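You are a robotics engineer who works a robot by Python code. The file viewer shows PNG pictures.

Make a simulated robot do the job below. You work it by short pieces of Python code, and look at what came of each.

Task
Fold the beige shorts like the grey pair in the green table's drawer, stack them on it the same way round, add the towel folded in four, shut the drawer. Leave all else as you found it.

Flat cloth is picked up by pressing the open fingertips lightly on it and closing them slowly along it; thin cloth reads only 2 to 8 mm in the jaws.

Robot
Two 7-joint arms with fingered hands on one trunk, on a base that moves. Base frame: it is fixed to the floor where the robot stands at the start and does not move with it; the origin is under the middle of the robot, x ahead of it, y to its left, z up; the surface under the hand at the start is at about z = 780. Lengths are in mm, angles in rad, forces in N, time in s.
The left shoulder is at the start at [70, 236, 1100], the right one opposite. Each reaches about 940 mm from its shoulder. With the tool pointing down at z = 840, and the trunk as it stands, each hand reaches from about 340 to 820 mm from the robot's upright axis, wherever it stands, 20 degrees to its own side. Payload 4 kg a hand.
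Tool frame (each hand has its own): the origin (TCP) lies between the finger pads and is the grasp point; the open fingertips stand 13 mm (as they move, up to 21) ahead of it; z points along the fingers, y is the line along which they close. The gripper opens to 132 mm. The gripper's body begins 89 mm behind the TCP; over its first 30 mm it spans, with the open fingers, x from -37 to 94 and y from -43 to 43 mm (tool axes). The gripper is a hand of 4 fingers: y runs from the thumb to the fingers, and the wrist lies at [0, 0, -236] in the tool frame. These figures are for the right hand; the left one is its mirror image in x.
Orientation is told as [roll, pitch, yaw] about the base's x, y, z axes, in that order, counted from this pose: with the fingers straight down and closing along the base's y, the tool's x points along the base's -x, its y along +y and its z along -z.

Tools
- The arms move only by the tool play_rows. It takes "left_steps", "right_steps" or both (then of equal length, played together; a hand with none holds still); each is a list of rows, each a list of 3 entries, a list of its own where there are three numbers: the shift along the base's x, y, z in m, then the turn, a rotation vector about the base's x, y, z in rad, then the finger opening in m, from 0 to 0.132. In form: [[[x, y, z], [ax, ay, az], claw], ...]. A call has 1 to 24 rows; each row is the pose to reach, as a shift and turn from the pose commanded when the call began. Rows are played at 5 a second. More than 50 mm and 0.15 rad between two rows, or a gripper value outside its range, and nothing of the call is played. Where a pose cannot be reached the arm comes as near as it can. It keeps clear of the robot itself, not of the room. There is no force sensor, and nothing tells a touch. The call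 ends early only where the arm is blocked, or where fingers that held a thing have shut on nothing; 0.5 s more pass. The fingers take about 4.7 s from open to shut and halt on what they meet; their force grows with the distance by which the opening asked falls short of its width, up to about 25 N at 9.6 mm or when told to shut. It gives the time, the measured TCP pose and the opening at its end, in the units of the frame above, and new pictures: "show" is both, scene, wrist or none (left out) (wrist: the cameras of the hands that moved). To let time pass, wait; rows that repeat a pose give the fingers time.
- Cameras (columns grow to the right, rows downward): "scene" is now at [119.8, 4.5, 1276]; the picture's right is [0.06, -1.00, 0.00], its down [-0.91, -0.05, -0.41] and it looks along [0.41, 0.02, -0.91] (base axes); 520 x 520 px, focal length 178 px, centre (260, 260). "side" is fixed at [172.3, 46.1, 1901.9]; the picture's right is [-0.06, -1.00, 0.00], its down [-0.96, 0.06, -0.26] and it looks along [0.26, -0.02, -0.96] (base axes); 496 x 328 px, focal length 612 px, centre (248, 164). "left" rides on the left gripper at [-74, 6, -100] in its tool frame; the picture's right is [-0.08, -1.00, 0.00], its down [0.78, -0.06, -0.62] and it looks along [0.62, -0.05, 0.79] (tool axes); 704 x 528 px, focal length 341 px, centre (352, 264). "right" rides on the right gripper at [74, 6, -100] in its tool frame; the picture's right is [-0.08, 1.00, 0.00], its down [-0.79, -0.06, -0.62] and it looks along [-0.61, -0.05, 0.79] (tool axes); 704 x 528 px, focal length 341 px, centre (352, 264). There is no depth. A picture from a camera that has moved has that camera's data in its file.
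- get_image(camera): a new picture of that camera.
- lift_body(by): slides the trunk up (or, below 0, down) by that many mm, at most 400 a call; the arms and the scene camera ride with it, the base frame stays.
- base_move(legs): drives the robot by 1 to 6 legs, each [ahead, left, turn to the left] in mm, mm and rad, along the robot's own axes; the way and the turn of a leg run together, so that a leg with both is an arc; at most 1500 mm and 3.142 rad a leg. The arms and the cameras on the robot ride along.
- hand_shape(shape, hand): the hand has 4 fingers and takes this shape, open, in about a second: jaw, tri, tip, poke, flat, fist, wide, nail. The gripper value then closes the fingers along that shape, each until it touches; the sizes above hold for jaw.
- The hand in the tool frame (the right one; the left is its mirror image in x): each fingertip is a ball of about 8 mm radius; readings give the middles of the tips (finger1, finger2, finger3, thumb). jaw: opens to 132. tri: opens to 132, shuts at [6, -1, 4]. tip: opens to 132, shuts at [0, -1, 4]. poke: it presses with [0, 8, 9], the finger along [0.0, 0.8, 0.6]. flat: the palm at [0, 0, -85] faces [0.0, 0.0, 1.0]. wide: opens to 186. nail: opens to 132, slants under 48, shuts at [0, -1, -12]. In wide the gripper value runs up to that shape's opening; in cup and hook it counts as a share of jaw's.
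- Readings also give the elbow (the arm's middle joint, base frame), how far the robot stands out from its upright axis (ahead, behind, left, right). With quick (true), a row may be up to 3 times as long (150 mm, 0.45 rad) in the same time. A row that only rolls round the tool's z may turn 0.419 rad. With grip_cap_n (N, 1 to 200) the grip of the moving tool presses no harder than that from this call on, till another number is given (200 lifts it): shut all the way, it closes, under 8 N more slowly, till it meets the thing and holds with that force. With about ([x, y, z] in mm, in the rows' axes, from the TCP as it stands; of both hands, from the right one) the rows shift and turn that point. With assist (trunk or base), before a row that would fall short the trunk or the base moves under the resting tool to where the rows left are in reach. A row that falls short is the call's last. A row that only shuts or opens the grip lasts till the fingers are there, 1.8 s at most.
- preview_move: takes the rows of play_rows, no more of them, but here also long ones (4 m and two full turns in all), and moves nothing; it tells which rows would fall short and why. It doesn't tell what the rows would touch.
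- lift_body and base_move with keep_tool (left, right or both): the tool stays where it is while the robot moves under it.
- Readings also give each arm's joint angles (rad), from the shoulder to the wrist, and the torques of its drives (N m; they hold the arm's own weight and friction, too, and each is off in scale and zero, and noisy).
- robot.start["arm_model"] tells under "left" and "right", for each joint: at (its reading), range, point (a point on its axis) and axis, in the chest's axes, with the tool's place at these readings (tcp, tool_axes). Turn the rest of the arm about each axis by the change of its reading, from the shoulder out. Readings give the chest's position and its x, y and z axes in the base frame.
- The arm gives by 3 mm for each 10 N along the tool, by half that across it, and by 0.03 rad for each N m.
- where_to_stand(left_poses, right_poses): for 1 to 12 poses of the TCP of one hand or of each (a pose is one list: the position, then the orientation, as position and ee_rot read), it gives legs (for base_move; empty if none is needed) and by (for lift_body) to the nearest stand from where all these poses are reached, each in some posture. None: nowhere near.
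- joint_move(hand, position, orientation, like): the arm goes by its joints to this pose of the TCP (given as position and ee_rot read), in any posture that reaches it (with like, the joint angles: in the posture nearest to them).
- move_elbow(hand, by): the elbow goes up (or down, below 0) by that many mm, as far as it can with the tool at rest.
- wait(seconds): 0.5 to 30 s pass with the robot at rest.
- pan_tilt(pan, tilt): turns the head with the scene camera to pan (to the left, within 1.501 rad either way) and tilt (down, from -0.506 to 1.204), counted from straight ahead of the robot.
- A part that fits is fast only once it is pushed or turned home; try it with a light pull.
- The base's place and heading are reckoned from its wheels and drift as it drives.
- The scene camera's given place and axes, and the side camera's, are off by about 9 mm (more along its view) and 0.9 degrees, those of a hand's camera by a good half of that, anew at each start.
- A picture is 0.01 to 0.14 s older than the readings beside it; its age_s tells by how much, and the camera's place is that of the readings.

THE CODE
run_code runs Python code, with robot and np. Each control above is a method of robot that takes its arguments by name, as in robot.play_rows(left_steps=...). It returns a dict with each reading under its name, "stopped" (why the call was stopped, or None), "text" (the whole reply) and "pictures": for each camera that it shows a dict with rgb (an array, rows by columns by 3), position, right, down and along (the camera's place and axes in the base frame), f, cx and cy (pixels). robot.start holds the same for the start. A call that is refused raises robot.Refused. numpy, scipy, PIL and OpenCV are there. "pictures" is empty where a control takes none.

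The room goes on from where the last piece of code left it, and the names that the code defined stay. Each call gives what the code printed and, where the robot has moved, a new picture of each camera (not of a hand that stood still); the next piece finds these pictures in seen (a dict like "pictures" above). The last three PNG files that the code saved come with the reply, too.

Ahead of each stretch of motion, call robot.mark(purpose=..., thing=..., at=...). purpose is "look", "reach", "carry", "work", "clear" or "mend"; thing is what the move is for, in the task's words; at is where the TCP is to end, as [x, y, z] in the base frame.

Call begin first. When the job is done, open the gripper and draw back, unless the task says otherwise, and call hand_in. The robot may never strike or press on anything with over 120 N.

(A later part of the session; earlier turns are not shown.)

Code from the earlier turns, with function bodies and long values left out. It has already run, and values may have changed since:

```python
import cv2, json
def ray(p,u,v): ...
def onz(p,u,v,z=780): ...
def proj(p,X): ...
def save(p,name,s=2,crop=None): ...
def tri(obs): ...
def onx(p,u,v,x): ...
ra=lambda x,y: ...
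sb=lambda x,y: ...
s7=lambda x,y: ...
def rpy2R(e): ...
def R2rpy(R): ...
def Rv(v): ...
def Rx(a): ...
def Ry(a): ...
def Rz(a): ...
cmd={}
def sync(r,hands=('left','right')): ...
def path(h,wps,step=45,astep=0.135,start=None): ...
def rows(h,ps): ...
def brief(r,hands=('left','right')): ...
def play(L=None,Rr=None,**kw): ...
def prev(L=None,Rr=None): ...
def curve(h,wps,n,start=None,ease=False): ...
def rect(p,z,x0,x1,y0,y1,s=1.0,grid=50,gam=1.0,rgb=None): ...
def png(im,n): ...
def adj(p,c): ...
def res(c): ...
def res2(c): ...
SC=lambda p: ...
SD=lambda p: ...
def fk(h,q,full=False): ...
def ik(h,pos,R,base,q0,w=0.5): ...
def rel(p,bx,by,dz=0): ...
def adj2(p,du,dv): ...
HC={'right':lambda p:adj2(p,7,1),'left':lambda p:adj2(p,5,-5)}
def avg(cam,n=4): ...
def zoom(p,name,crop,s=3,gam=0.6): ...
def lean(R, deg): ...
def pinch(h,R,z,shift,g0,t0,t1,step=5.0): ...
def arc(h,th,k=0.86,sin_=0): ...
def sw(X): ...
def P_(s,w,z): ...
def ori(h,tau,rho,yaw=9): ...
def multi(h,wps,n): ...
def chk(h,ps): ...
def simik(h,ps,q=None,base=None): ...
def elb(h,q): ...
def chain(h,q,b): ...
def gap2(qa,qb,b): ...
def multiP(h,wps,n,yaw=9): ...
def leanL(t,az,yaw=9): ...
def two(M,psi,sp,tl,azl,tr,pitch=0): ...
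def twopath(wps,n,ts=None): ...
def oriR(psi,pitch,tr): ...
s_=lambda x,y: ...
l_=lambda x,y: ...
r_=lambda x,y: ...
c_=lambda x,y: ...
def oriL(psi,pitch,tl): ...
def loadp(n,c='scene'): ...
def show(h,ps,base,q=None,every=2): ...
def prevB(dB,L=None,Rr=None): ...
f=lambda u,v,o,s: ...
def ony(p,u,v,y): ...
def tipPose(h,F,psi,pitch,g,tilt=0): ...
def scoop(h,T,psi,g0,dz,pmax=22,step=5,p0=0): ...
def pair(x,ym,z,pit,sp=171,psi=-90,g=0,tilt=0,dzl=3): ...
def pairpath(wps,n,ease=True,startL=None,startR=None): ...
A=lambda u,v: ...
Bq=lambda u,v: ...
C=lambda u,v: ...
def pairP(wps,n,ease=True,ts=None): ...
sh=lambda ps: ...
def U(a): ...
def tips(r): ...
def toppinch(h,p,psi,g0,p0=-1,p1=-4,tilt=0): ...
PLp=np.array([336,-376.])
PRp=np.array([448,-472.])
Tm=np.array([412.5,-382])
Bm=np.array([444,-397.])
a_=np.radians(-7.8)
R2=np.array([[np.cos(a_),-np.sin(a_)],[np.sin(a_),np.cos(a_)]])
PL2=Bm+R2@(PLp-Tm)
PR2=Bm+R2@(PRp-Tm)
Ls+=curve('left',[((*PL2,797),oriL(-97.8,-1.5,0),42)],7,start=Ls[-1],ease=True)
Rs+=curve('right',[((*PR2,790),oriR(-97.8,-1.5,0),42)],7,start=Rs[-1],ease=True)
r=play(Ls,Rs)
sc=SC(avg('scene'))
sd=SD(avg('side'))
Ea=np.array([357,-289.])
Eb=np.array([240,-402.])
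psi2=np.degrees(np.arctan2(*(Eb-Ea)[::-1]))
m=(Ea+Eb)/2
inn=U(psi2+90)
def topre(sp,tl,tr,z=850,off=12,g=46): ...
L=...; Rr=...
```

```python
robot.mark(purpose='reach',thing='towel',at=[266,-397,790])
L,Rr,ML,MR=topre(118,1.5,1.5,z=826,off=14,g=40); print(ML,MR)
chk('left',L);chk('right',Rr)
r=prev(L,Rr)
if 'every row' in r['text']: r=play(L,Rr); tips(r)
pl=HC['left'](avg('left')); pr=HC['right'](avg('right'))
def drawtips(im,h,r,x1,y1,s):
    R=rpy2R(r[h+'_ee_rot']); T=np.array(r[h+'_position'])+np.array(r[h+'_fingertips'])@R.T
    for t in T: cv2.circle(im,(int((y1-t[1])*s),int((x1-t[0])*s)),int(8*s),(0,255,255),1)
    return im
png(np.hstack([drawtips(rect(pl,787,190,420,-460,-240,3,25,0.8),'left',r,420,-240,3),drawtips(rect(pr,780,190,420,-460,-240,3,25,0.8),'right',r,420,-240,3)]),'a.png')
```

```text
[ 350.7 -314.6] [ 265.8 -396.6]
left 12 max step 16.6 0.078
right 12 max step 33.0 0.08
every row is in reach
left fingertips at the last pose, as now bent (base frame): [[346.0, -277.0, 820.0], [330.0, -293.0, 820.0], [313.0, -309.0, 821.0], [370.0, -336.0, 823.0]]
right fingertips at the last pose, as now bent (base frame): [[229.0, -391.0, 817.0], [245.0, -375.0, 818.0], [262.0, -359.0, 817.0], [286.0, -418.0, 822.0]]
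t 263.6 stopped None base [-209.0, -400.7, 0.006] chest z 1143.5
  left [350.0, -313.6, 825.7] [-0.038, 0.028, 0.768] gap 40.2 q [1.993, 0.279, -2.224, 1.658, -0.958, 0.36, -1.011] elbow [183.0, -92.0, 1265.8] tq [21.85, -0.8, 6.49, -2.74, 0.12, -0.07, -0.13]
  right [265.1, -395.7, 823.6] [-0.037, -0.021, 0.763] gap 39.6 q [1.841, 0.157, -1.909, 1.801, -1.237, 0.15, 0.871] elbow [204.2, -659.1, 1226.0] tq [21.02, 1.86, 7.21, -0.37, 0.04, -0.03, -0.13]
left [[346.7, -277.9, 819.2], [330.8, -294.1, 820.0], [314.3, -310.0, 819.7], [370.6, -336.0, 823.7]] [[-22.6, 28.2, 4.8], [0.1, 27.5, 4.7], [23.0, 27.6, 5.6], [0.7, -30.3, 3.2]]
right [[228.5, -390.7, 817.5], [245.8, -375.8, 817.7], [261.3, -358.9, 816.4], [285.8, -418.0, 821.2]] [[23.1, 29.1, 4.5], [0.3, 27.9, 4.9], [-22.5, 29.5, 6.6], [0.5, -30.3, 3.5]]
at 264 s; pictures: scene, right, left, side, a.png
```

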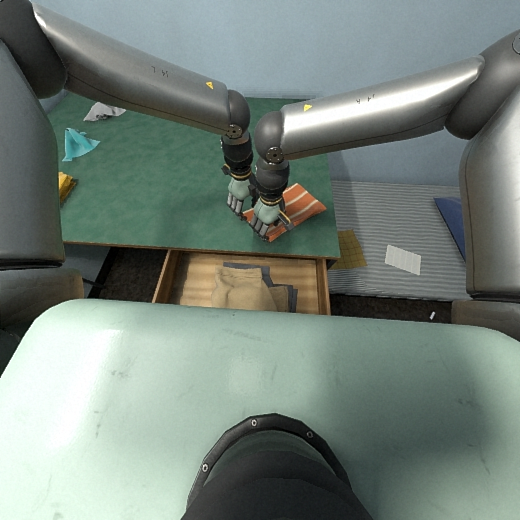

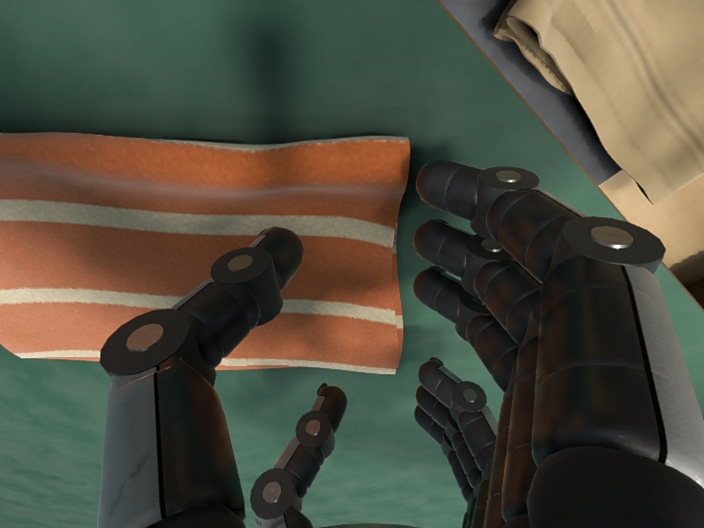

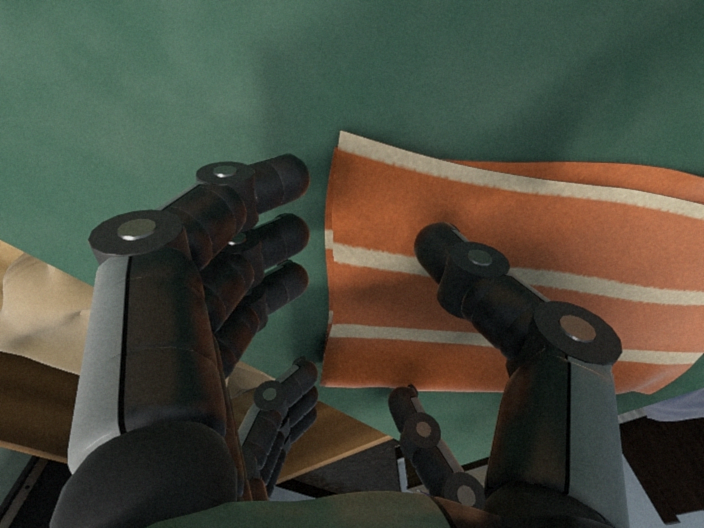

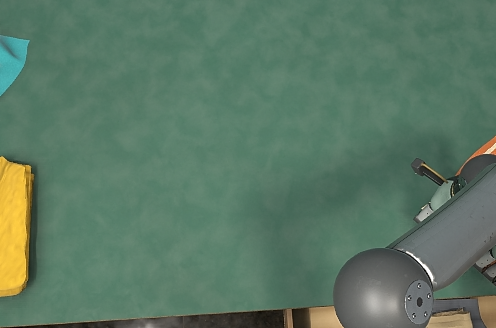

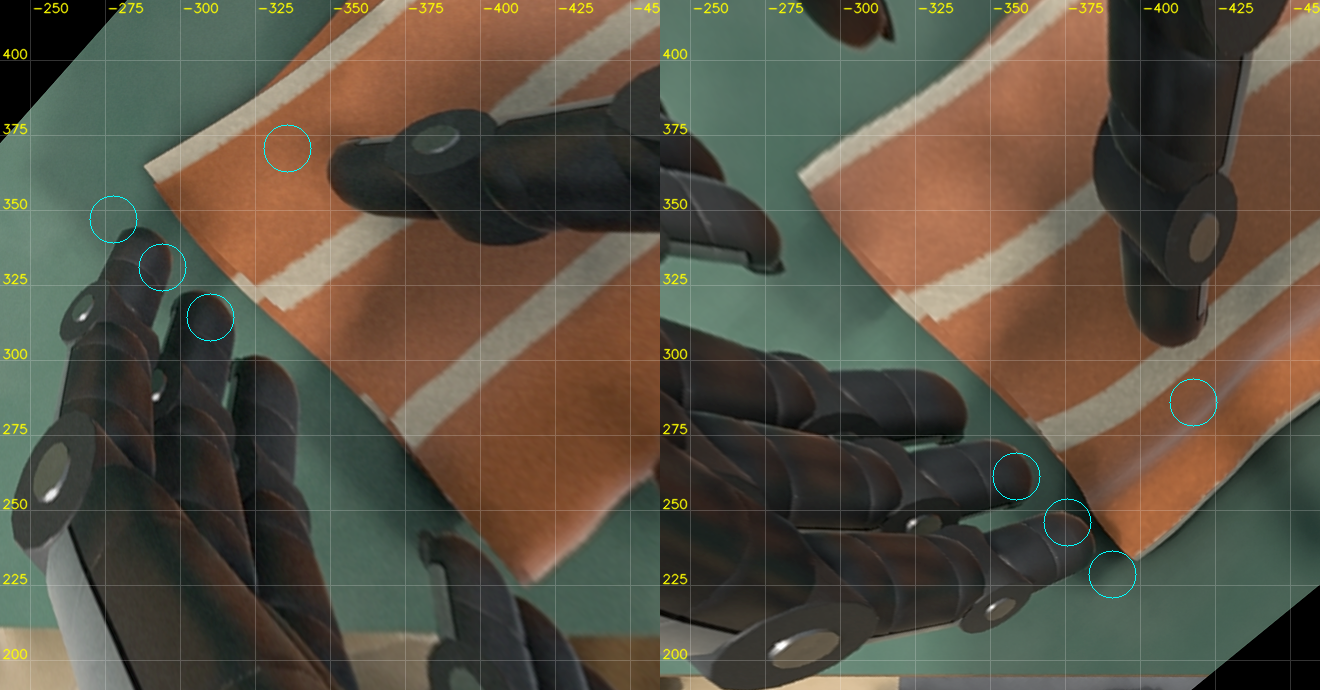

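```python
MLq=ML+1*U(psi2+180)+1*inn; MRq=MR-4*inn+1*U(psi2+180)*0
L=curve('left',[((*MLq,795),oriL(psi2,2,1.2),40)],5,ease=True); Rr=curve('right',[((*MRq,788.5),oriR(psi2,2,1.2),40)],5,ease=True)
r=play(L,Rr); tips(r)
```

```text
t 265.1 stopped None base [-209.0, -400.7, 0.006] chest z 1143.6
  left [350.7, -313.2, 798.8] [-0.035, 0.021, 0.771] gap 40.5 q [1.906, 0.279, -2.19, 1.618, -0.993, 0.297, -1.044] elbow [192.0, -92.2, 1238.9] tq [18.47, -1.42, 4.83, -1.57, 0.42, -0.08, -0.17]
  right [261.5, -391.8, 793.3] [-0.03, -0.019, 0.764] gap 39.9 q [1.782, 0.138, -1.941, 1.773, -1.206, 0.101, 0.86] elbow [209.0, -652.9, 1206.0] tq [16.75, 1.25, 4.64, -0.34, 0.09, -0.43, -0.11]
left [[347.8, -278.2, 792.9], [331.5, -293.8, 793.1], [315.0, -309.7, 792.7], [371.3, -335.5, 796.7]] [[-22.4, 27.3, 4.5], [0.1, 27.5, 4.7], [23.0, 27.6, 5.6], [0.7, -30.3, 3.2]]
right [[225.9, -387.6, 788.6], [243.0, -372.6, 787.0], [259.2, -356.1, 787.8], [282.2, -414.1, 790.7]] [[22.9, 27.8, 3.4], [0.2, 26.9, 5.5], [-22.9, 27.5, 5.1], [0.5, -30.3, 3.5]]
at 265 s; pictures: scene, right, left, side
```

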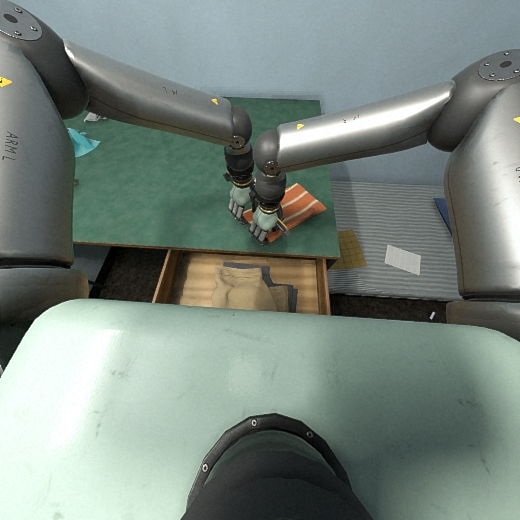

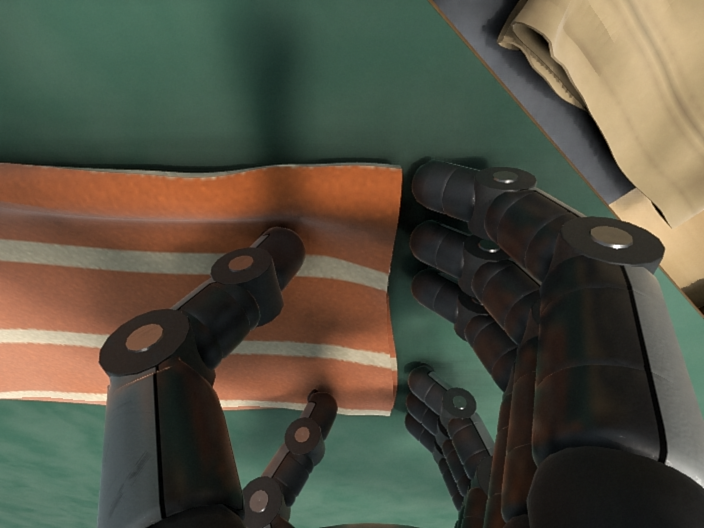

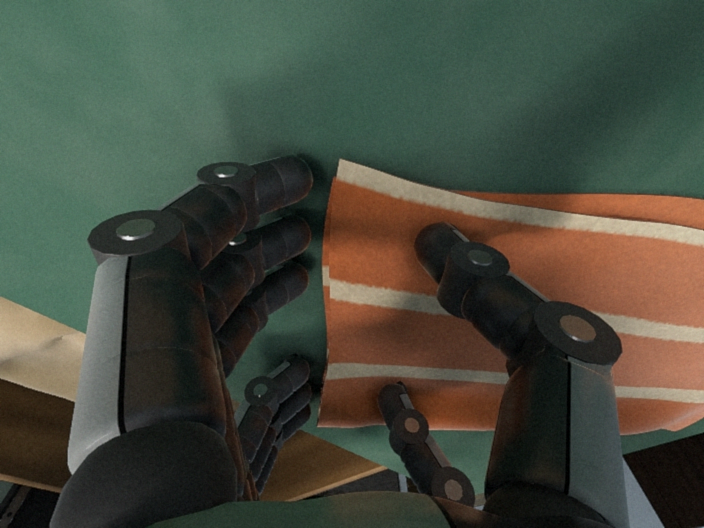

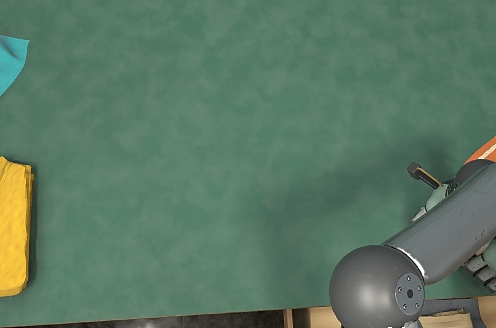

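```python
seq=[(40,0,1),(35,2.5,0.7),(30,5,0.3),(25,7.5,0),(20,10,-0.5),(16,12,-1),(12,14,-1.5),(0,17,-2),(0,20.5,-2),(0,23.5,-2),(0,25.5,-2)]
L=[(np.array([*(MLq+d*inn),795.3]),oriL(psi2,p,1.2),g) for g,d,p in seq]
Rr=[(np.array([*(MRq+d*inn),789.7]),oriR(psi2,p,1.2),g) for g,d,p in seq]
r=play(L,Rr); tips(r)
pl=HC['left'](avg('left')); pr=HC['right'](avg('right'))
zoom(pl,'a.png',(230,110,560,440),3,0.7); zoom(pr,'b.png',(170,110,500,440),3,0.7)
```

```text
t 267.8 stopped None base [-209.0, -400.6, 0.006] chest z 1143.9
  left [367.3, -331.4, 798.4] [0.035, 0.024, 0.77] gap 2.7 q [1.798, 0.192, -2.061, 1.401, -1.187, 0.328, -1.168] elbow [204.9, -124.0, 1208.0] tq [20.89, -0.71, 5.26, -3.04, 0.67, -1.06, -0.17]
  right [280.1, -409.7, 793.0] [0.035, -0.028, 0.772] gap 4.2 q [1.785, 0.218, -1.967, 1.744, -1.147, 0.15, 0.752] elbow [206.8, -680.9, 1206.1] tq [18.45, 1.99, 4.3, -0.02, -1.11, 0.01, -0.1]
left [[382.7, -314.1, 797.4], [357.9, -321.9, 793.1], [347.1, -344.1, 796.3], [366.9, -331.8, 800.2]] [[-23.1, 1.7, 0.5], [0.0, 13.2, 5.8], [23.3, 4.8, 2.8], [0.6, 0.0, -1.8]]
right [[264.4, -426.5, 791.6], [270.3, -399.9, 788.9], [293.6, -390.7, 791.5], [281.6, -409.9, 794.9]] [[23.0, -1.1, 0.7], [0.3, 13.7, 4.6], [-22.9, 4.1, 2.3], [-1.0, -1.1, -1.9]]
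at 268 s; pictures: scene, right, left, side, a.png, b.png
```

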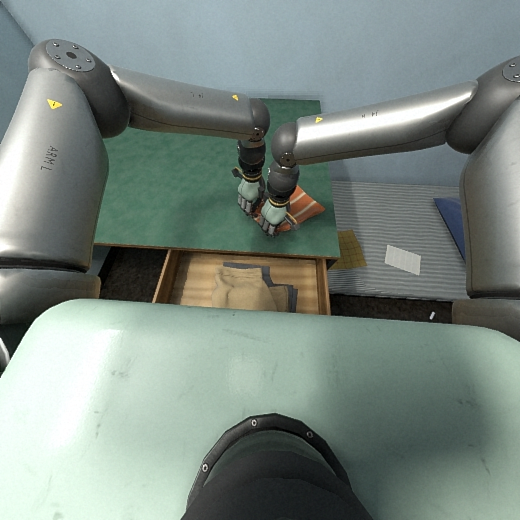

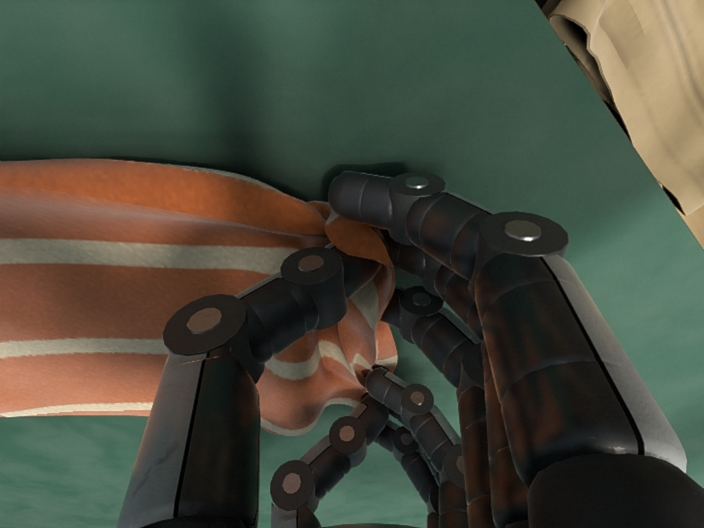

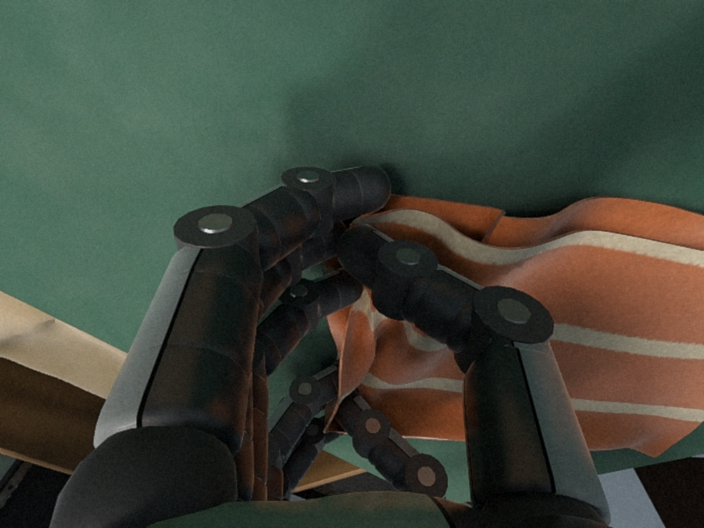

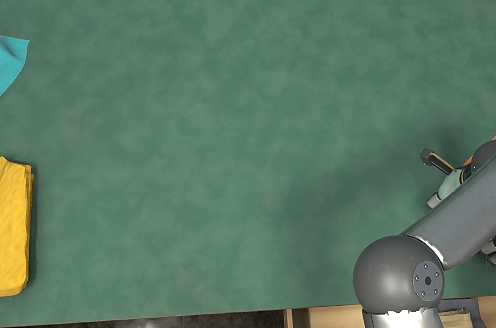

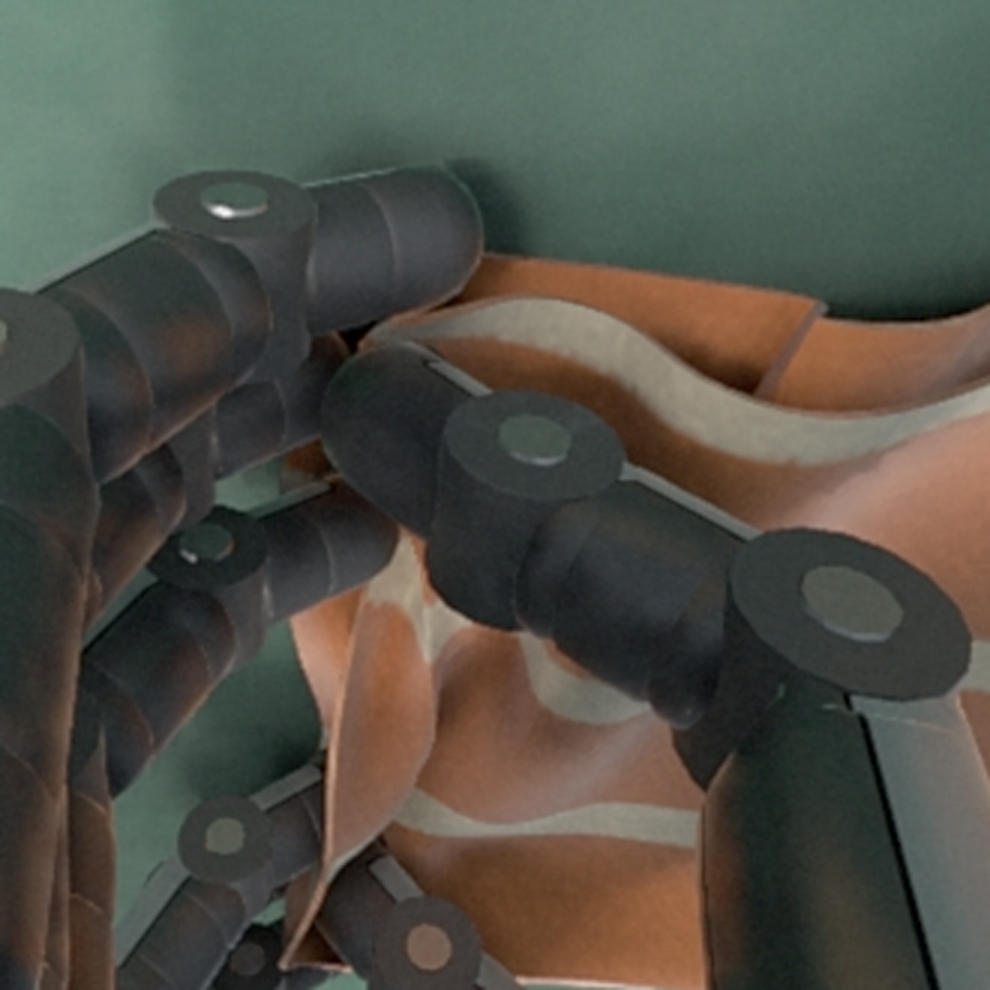

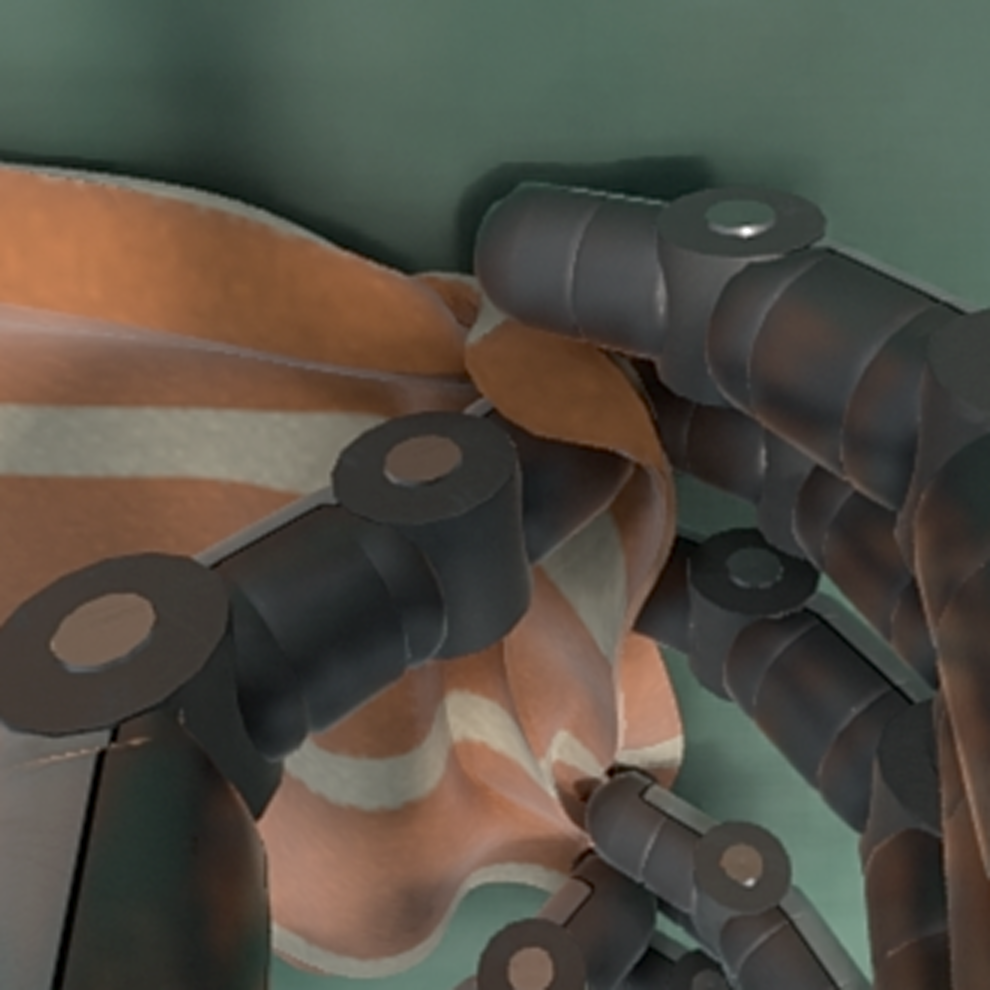

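```python
robot.mark(purpose='carry',thing='towel',at=[286,-416,838])
L=curve('left',[((*(MLq+33*inn),843),oriL(psi2,6,2),0)],5,ease=True); Rr=curve('right',[((*(MRq+33*inn),838),oriR(psi2,6,2),0)],5,ease=True)
r=prev(L,Rr)
if 'every row' in r['text']: r=play(L,Rr); tips(r)
pl=HC['left'](avg('left')); pr=HC['right'](avg('right'))
zoom(pl,'a.png',(230,70,600,440),2.7,0.7); zoom(pr,'b.png',(130,70,500,440),2.7,0.7)
```

```text
every row is in reach
left fingertips at the last pose, as now bent (base frame): [[390.0, -321.0, 841.0], [365.0, -329.0, 836.0], [354.0, -350.0, 841.0], [374.0, -337.0, 845.0]]
right fingertips at the last pose, as now bent (base frame): [[270.0, -434.0, 837.0], [277.0, -408.0, 832.0], [299.0, -398.0, 836.0], [286.0, -418.0, 841.0]]
t: 269.3
left_position: [373.7, -336.3, 838.9]
left_ee_rot: [-0.091, 0.033, 0.762]
left_finger_gap: 0.0
left_shape: jaw
left_fingertips: [[-23.4, -2.9, 2.3], [0.2, 12.3, 6.2], [23.1, -3.0, 1.2], [0.0, 3.7, -1.9]]
left_joint angles: [1.862, 0.311, -1.991, 1.546, -1.147, 0.274, -1.131]
left_joint torques: [22.93, -1.23, 7.83, -2.09, 0.19, -0.03, -0.13]
left_elbow: [193.1, -84.9, 1228.1]
right_position: [285.1, -416.0, 833.9]
right_ee_rot: [-0.091, -0.03, 0.77]
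right_finger_gap: 0.0
right_shape: jaw
right_fingertips: [[23.2, -4.9, 0.5], [-0.1, 14.3, 6.9], [-22.3, -5.0, 0.3], [1.4, 1.0, -0.8]]
right_joint angles: [1.92, 0.162, -1.981, 1.81, -1.201, 0.168, 0.853]
right_joint torques: [21.1, 1.53, 6.97, -0.71, -0.12, -0.09, -0.03]
right_elbow: [197.1, -662.1, 1250.0]
left joints allow a turn about the tool's z of: [2.094, -4.189]
right joints allow a turn about the tool's z of: [2.094, -4.014]
trunk travel left (down, up): [-622.0, 318.0]
robot x, y, heading: [-209.0, -400.7, 0.006]
stands out: [650.0, 290.0, 390.0, 330.0]
chest position: [-199.4, -399.9, 1142.7]
chest axes: [[1.0, 0.0035, -0.0044], [-0.0035, 1.0, -0.0001], [0.0044, 0.0001, 1.0]]
head pan, tilt: [0.059, 1.141]
stopped in row 5 (left hand): the held thing left the tool; the commanded pose is now the measured one
left [[392.7, -322.4, 836.1], [365.3, -328.2, 831.6], [359.1, -354.5, 838.7], [371.1, -333.5, 840.5]] [[-23.4, -2.9, 2.3], [0.2, 12.3, 6.2], [23.1, -3.0, 1.2], [0.0, 3.7, -1.9]]
right [[271.9, -435.7, 833.2], [275.9, -406.0, 825.7], [304.6, -404.1, 834.7], [283.3, -416.2, 834.6]] [[23.2, -4.9, 0.5], [-0.1, 14.3, 6.9], [-22.3, -5.0, 0.3], [1.4, 1.0, -0.8]]
at 269 s; pictures: scene, right, left, side, a.png, b.png
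```

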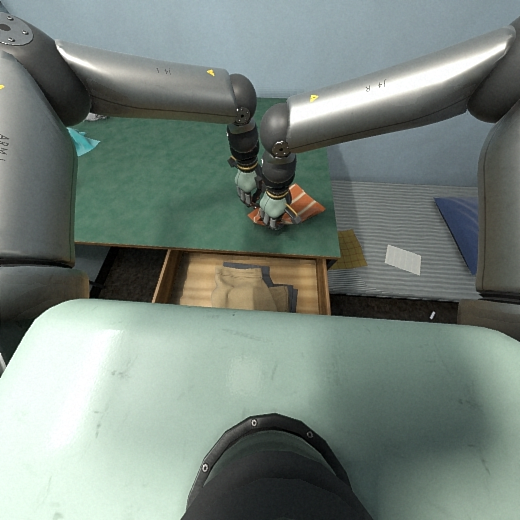

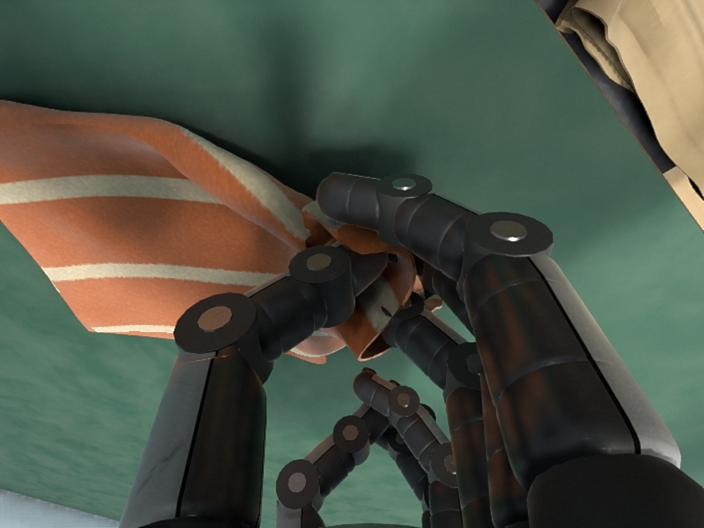

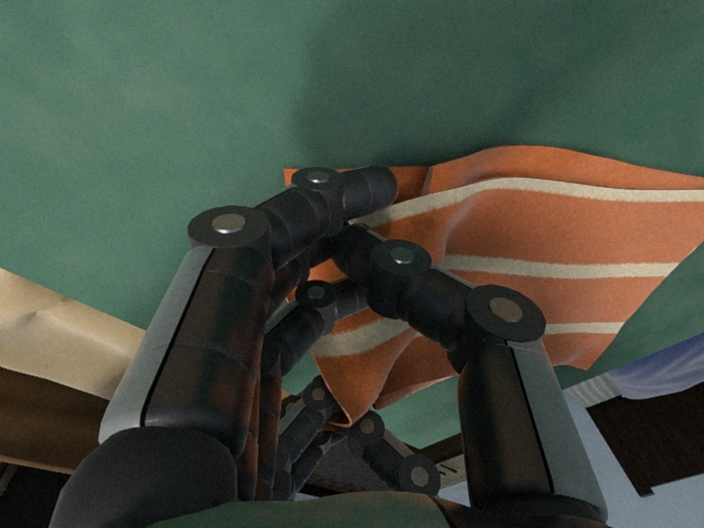

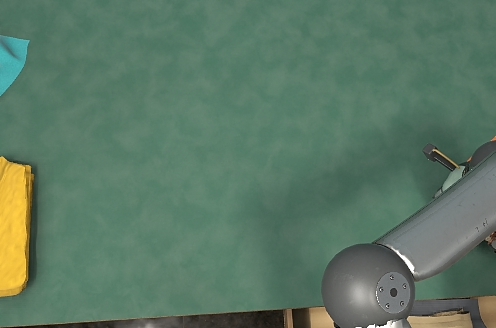

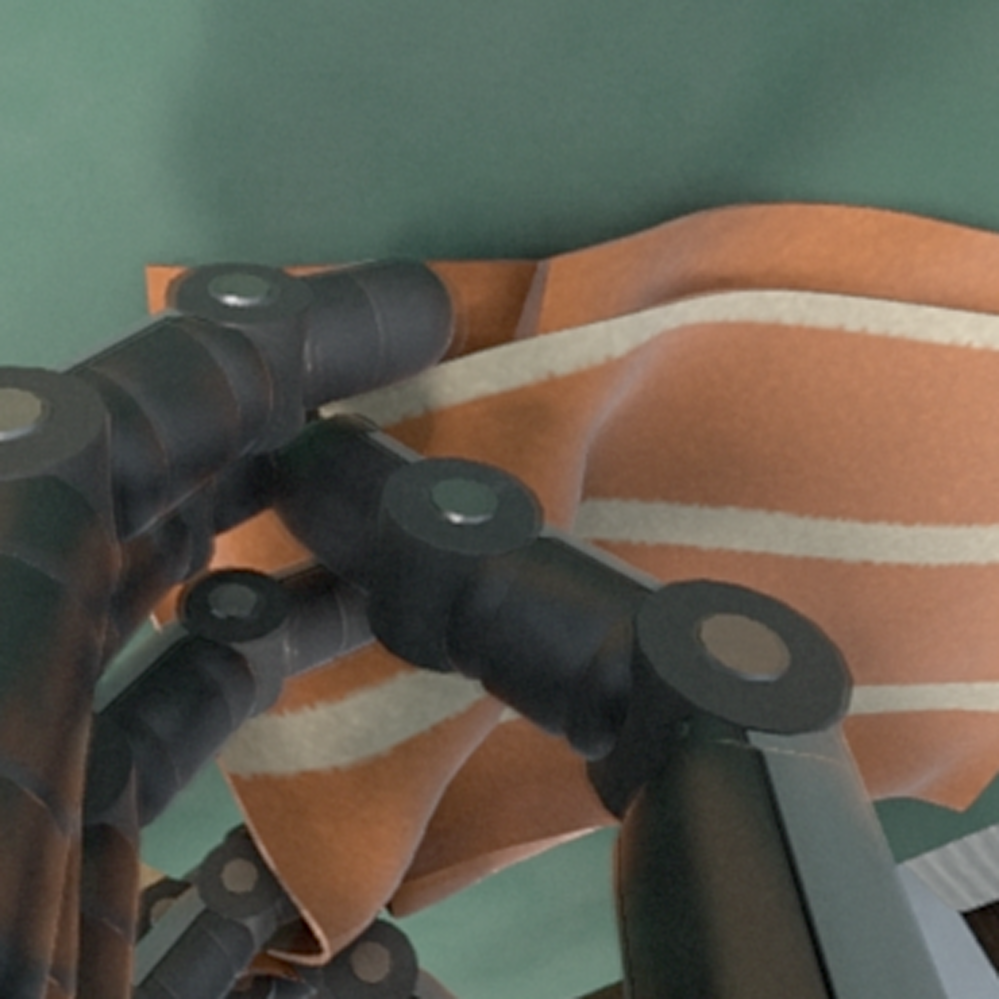

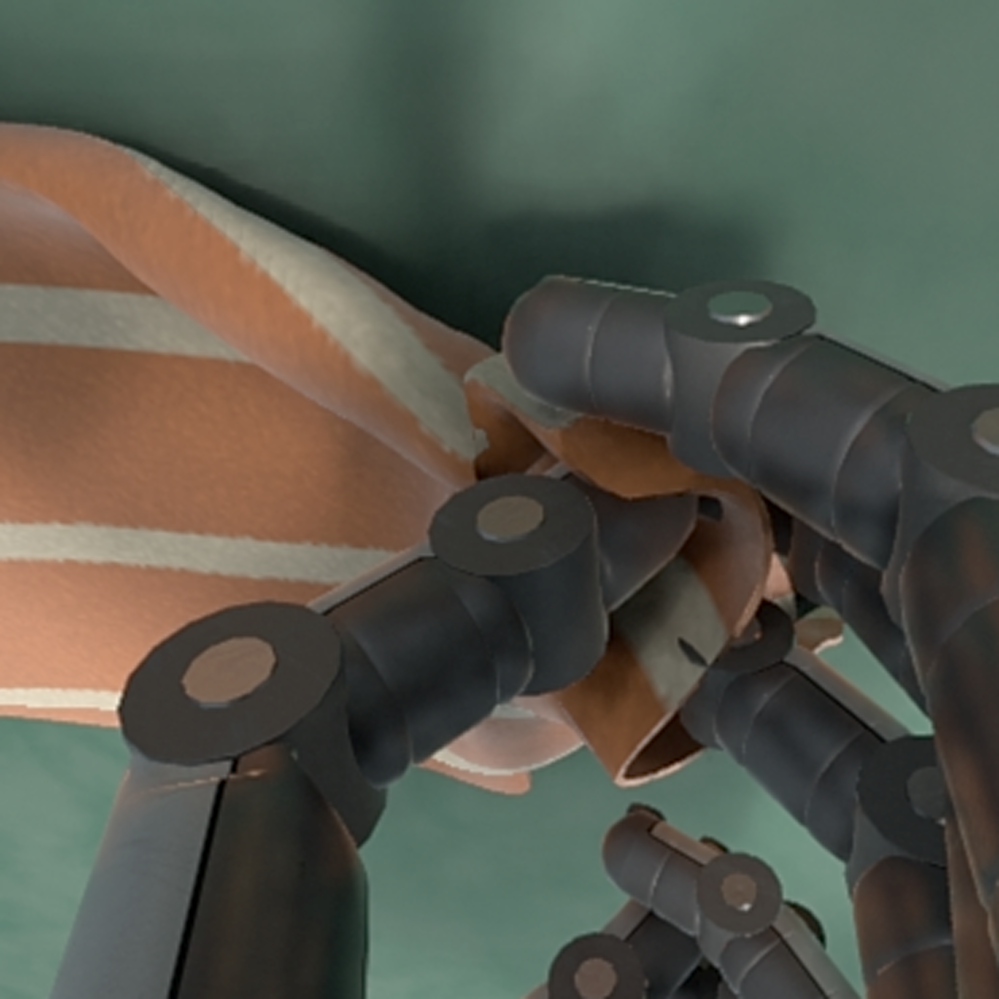

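```python
sync(r); cmd['left'][2]=0; cmd['right'][2]=0
robot.mark(purpose='mend',thing='towel',at=[270,-400,800])
L=curve('left',[((*(MLq+4*inn-8*U(psi2)),838),oriL(psi2,-2,3),44)],9,ease=True)
Rr=curve('right',[((*(MRq+22*inn+3*U(psi2)),815),oriR(psi2,8,3),0),((*(MRq+8*inn+5*U(psi2)),800),oriR(psi2,12,4),0)],9,ease=True)
r=prev(L,Rr)
if 'every row' in r['text']: r=play(L,Rr); tips(r)
pl=HC['left'](avg('left')); pr=HC['right'](avg('right')); sc=SC(avg('scene'))
png(np.hstack([drawtips(rect(pl,787,220,500,-500,-240,2.6,25,0.8),'left',r,500,-240,2.6),drawtips(rect(pr,780,220,500,-500,-240,2.6,25,0.8),'right',r,500,-240,2.6)]),'a.png')
```

```text
every row is in reach
left fingertips at the last pose, as now bent (base frame): [[377.0, -297.0, 834.0], [352.0, -304.0, 831.0], [344.0, -329.0, 837.0], [359.0, -311.0, 840.0]]
right fingertips at the last pose, as now bent (base frame): [[252.0, -423.0, 800.0], [256.0, -394.0, 791.0], [284.0, -391.0, 803.0], [264.0, -403.0, 801.0]]
t 271.9 stopped None base [-209.0, -400.7, 0.006] chest z 1142.8
  left [360.7, -311.5, 838.4] [0.035, 0.056, 0.768] gap 44.7 q [1.873, 0.276, -2.028, 1.478, -1.236, 0.384, -1.189] elbow [195.0, -96.2, 1231.0] tq [22.34, -0.92, 7.14, -1.8, -0.01, -0.07, -0.15]
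  right [265.1, -402.6, 800.4] [-0.208, -0.064, 0.78] gap 0.0 q [1.873, 0.052, -2.011, 1.868, -1.225, 0.0, 1.007] elbow [202.8, -624.0, 1234.1] tq [19.77, 2.37, 6.5, -0.37, -0.25, -0.12, -0.12]
left [[356.2, -273.9, 833.1], [339.3, -290.7, 833.7], [323.4, -305.9, 836.0], [382.3, -334.7, 833.9]] [[-23.1, 30.0, 5.1], [0.7, 29.6, 5.8], [22.8, 29.8, 4.7], [0.3, -31.8, 3.4]]
right [[253.7, -423.3, 800.7], [257.4, -393.6, 789.9], [286.2, -391.6, 804.1], [263.4, -400.8, 800.9]] [[22.6, -6.9, -0.3], [-0.2, 13.7, 7.9], [-22.9, -7.3, -0.7], [-0.1, 2.3, -1.0]]
at 272 s; pictures: scene, right, left, side, a.png
```

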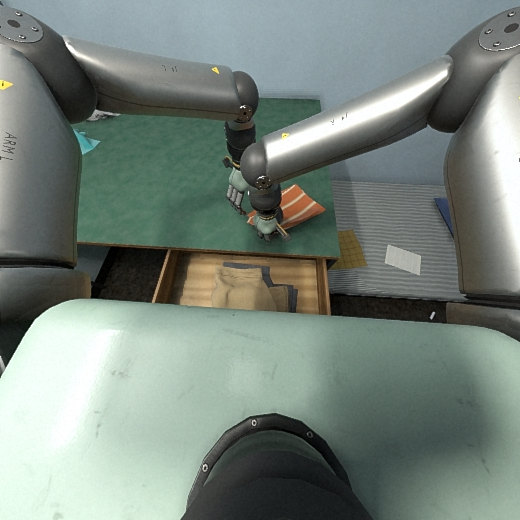

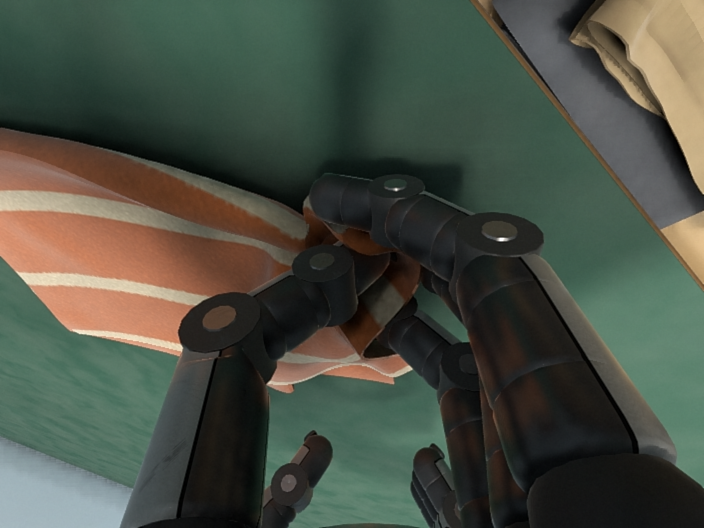

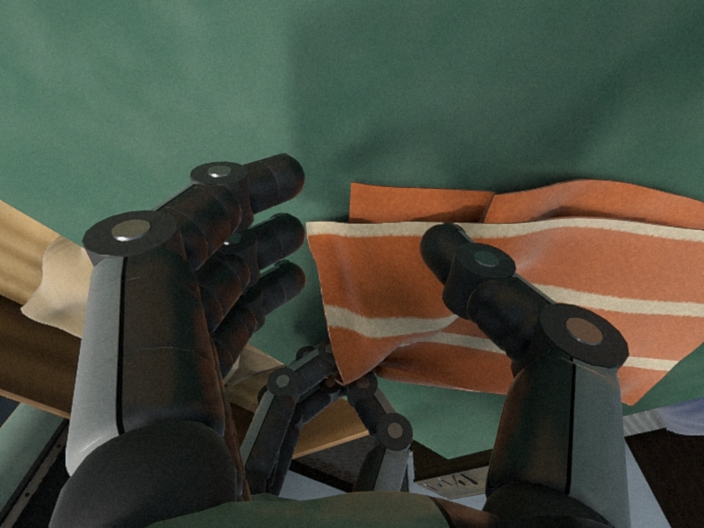

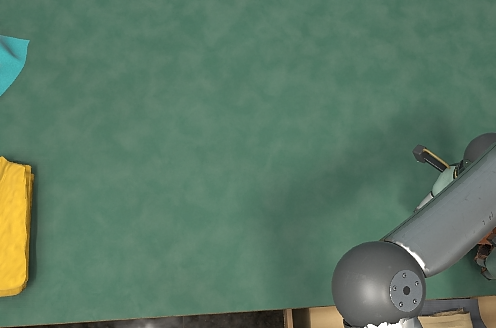

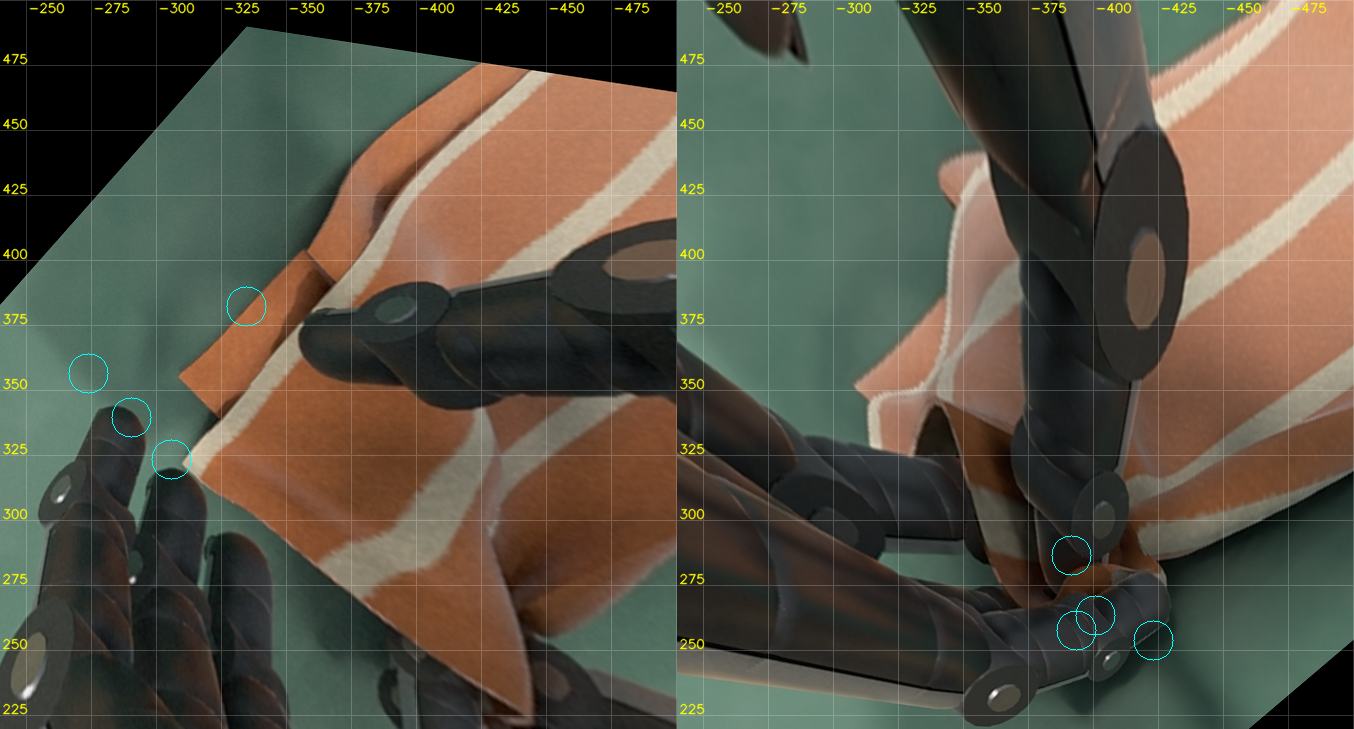

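```python
Rr=path('right',[((*(MRq+4*inn+5*U(psi2)),803),oriR(psi2,8,4),40,7)])
Rr+=curve('right',[((*(MRq-14*inn+8*U(psi2)),812),oriR(psi2,0,4),44),((*(MRq-8*inn+22*U(psi2)),850),oriR(psi2,-2,5),44)],6,start=Rr[-1],ease=True)
r=prev(None,Rr)
if 'every row' in r['text']: r=play(None,Rr)
pl=HC['left'](avg('left')); pr=HC['right'](avg('right')); sc=SC(avg('scene'))
png(np.hstack([drawtips(rect(pl,787,200,500,-500,-240,2.6,25,0.8),'left',r,500,-240,2.6),drawtips(rect(pr,780,200,500,-500,-240,2.6,25,0.8),'right',r,500,-240,2.6)]),'a.png')
zoom(pl,'b.png',(260,120,704,440),2.5,0.7)
```

```text
every row is in reach
right fingertips at the last pose, as now bent (base frame): [[230.0, -425.0, 848.0], [232.0, -393.0, 843.0], [263.0, -393.0, 853.0], [240.0, -402.0, 852.0]]
t 274.9 stopped None base [-209.0, -400.7, 0.006] chest z 1142.2
  right [241.3, -403.0, 850.4] [0.031, -0.091, 0.764] gap 43.2 q [1.92, 0.272, -1.902, 1.979, -1.145, 0.159, 0.941] elbow [192.0, -699.0, 1249.9] tq [19.17, 0.96, 7.25, -0.91, 0.01, -0.05, -0.05]
at 275 s; pictures: scene, right, side, a.png, b.png
```

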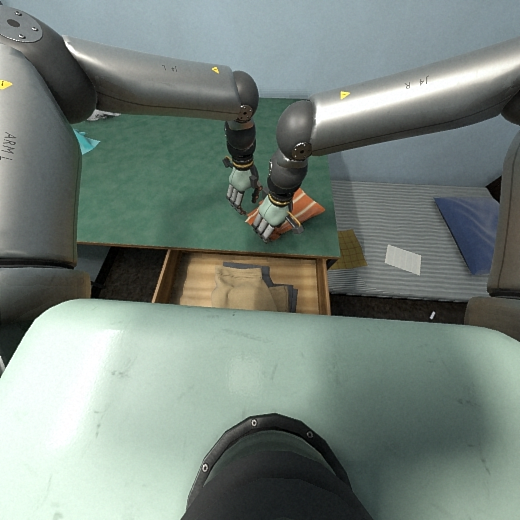

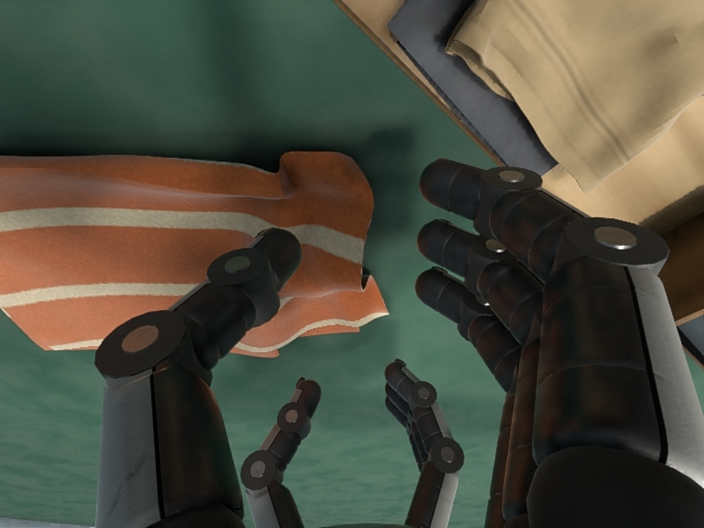

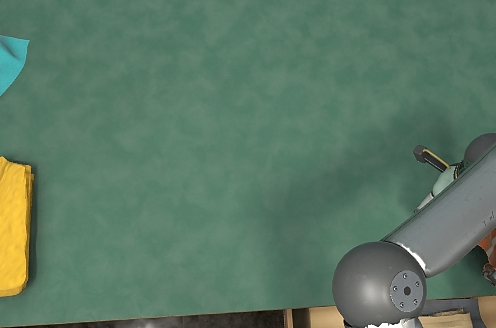

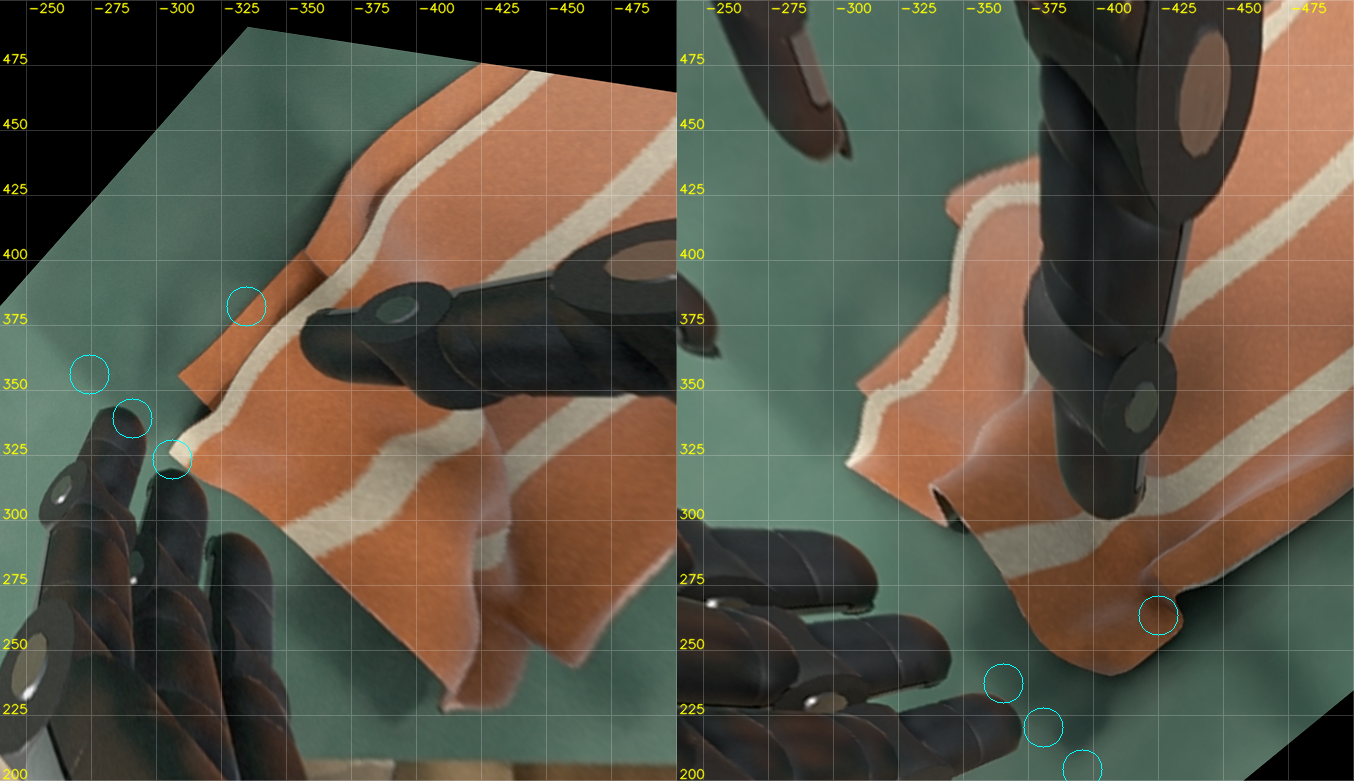

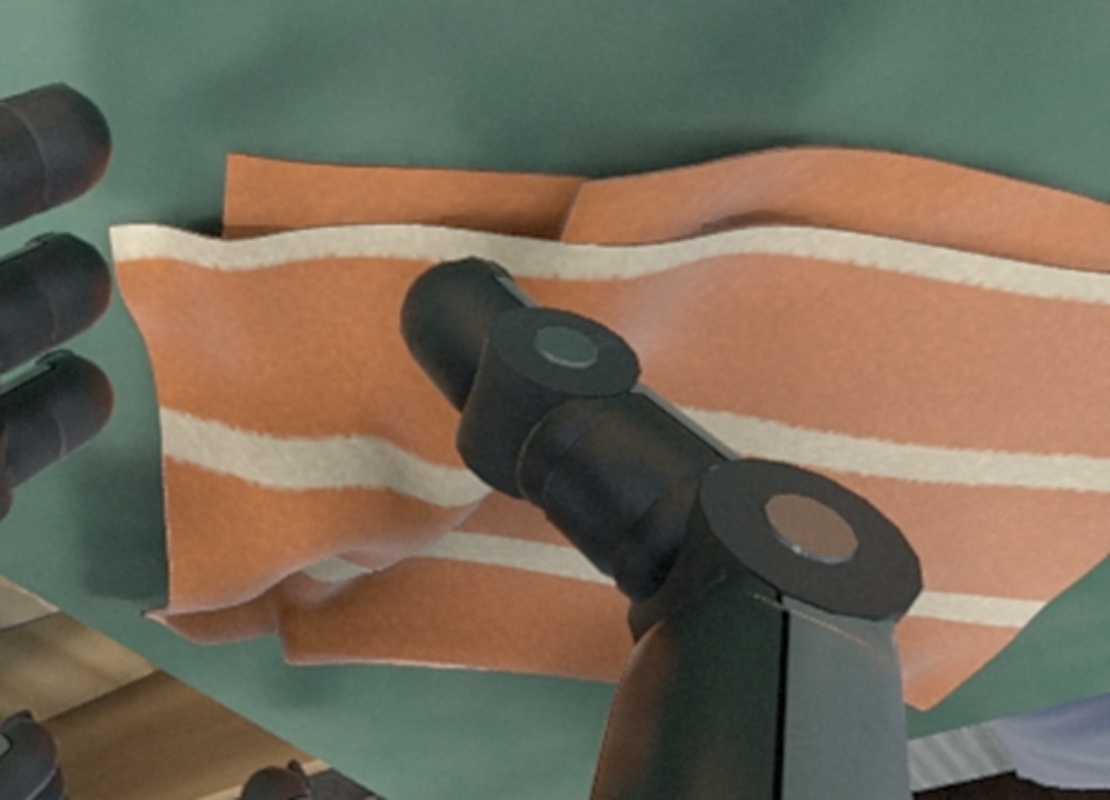

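```python
zoom(pr,'a.png',(220,130,420,380),4,0.7)
o=(260,120)
Lq=lambda u,v:(pl,*f(u,v,o,2.5))
print('top corner',tri([Lq(110,226),(pr,388.5,314.5)]),onz(*Lq(110,226),788))
print('bottom corner',tri([Lq(228,154),(pr,360,331.5)]),onz(*Lq(228,154),786.5))
print('stripe1 at edge',tri([Lq(162,430),(pr,366,287)]))
print('bottom pleat',tri([Lq(585,180),(pr,279,350)]))
print('crease corner',tri([Lq(146,612),(pr,352,159)]))
print('table L',onz(*Lq(228,154),785),'R',onz(pr,360,331.5,779.5),onz(pr,388.5,314.5,781))
```

```text
top corner (array([ 321.9, -306. ,  780.9]), [array([-2.1, -0.1]), array([-1.4, -0.1])]) [ 326.9 -304.4  788. ]
bottom corner (array([ 352.2, -309.6,  780.7]), [array([-2.8, -0.4]), array([-1.8,  0.1])]) [ 355.5 -308.5  786.5]
stripe1 at edge (array([ 297.8, -348.8,  794.7]), [array([-0.3, -0. ]), array([-0.3,  0. ])])
bottom pleat (array([ 402.8, -353.3,  789.1]), [array([-4.4, -1.3]), array([-2.5,  1.1])])
crease corner (array([ 235.1, -407.1,  791.1]), [array([3.2, 0.3]), array([ 5.1, -0.1])])
table L [ 354.8 -309.1  785. ] R [ 352.5 -307.4  779.5] [ 321.2 -305.2  781. ]
at 275 s; pictures: a.png
```

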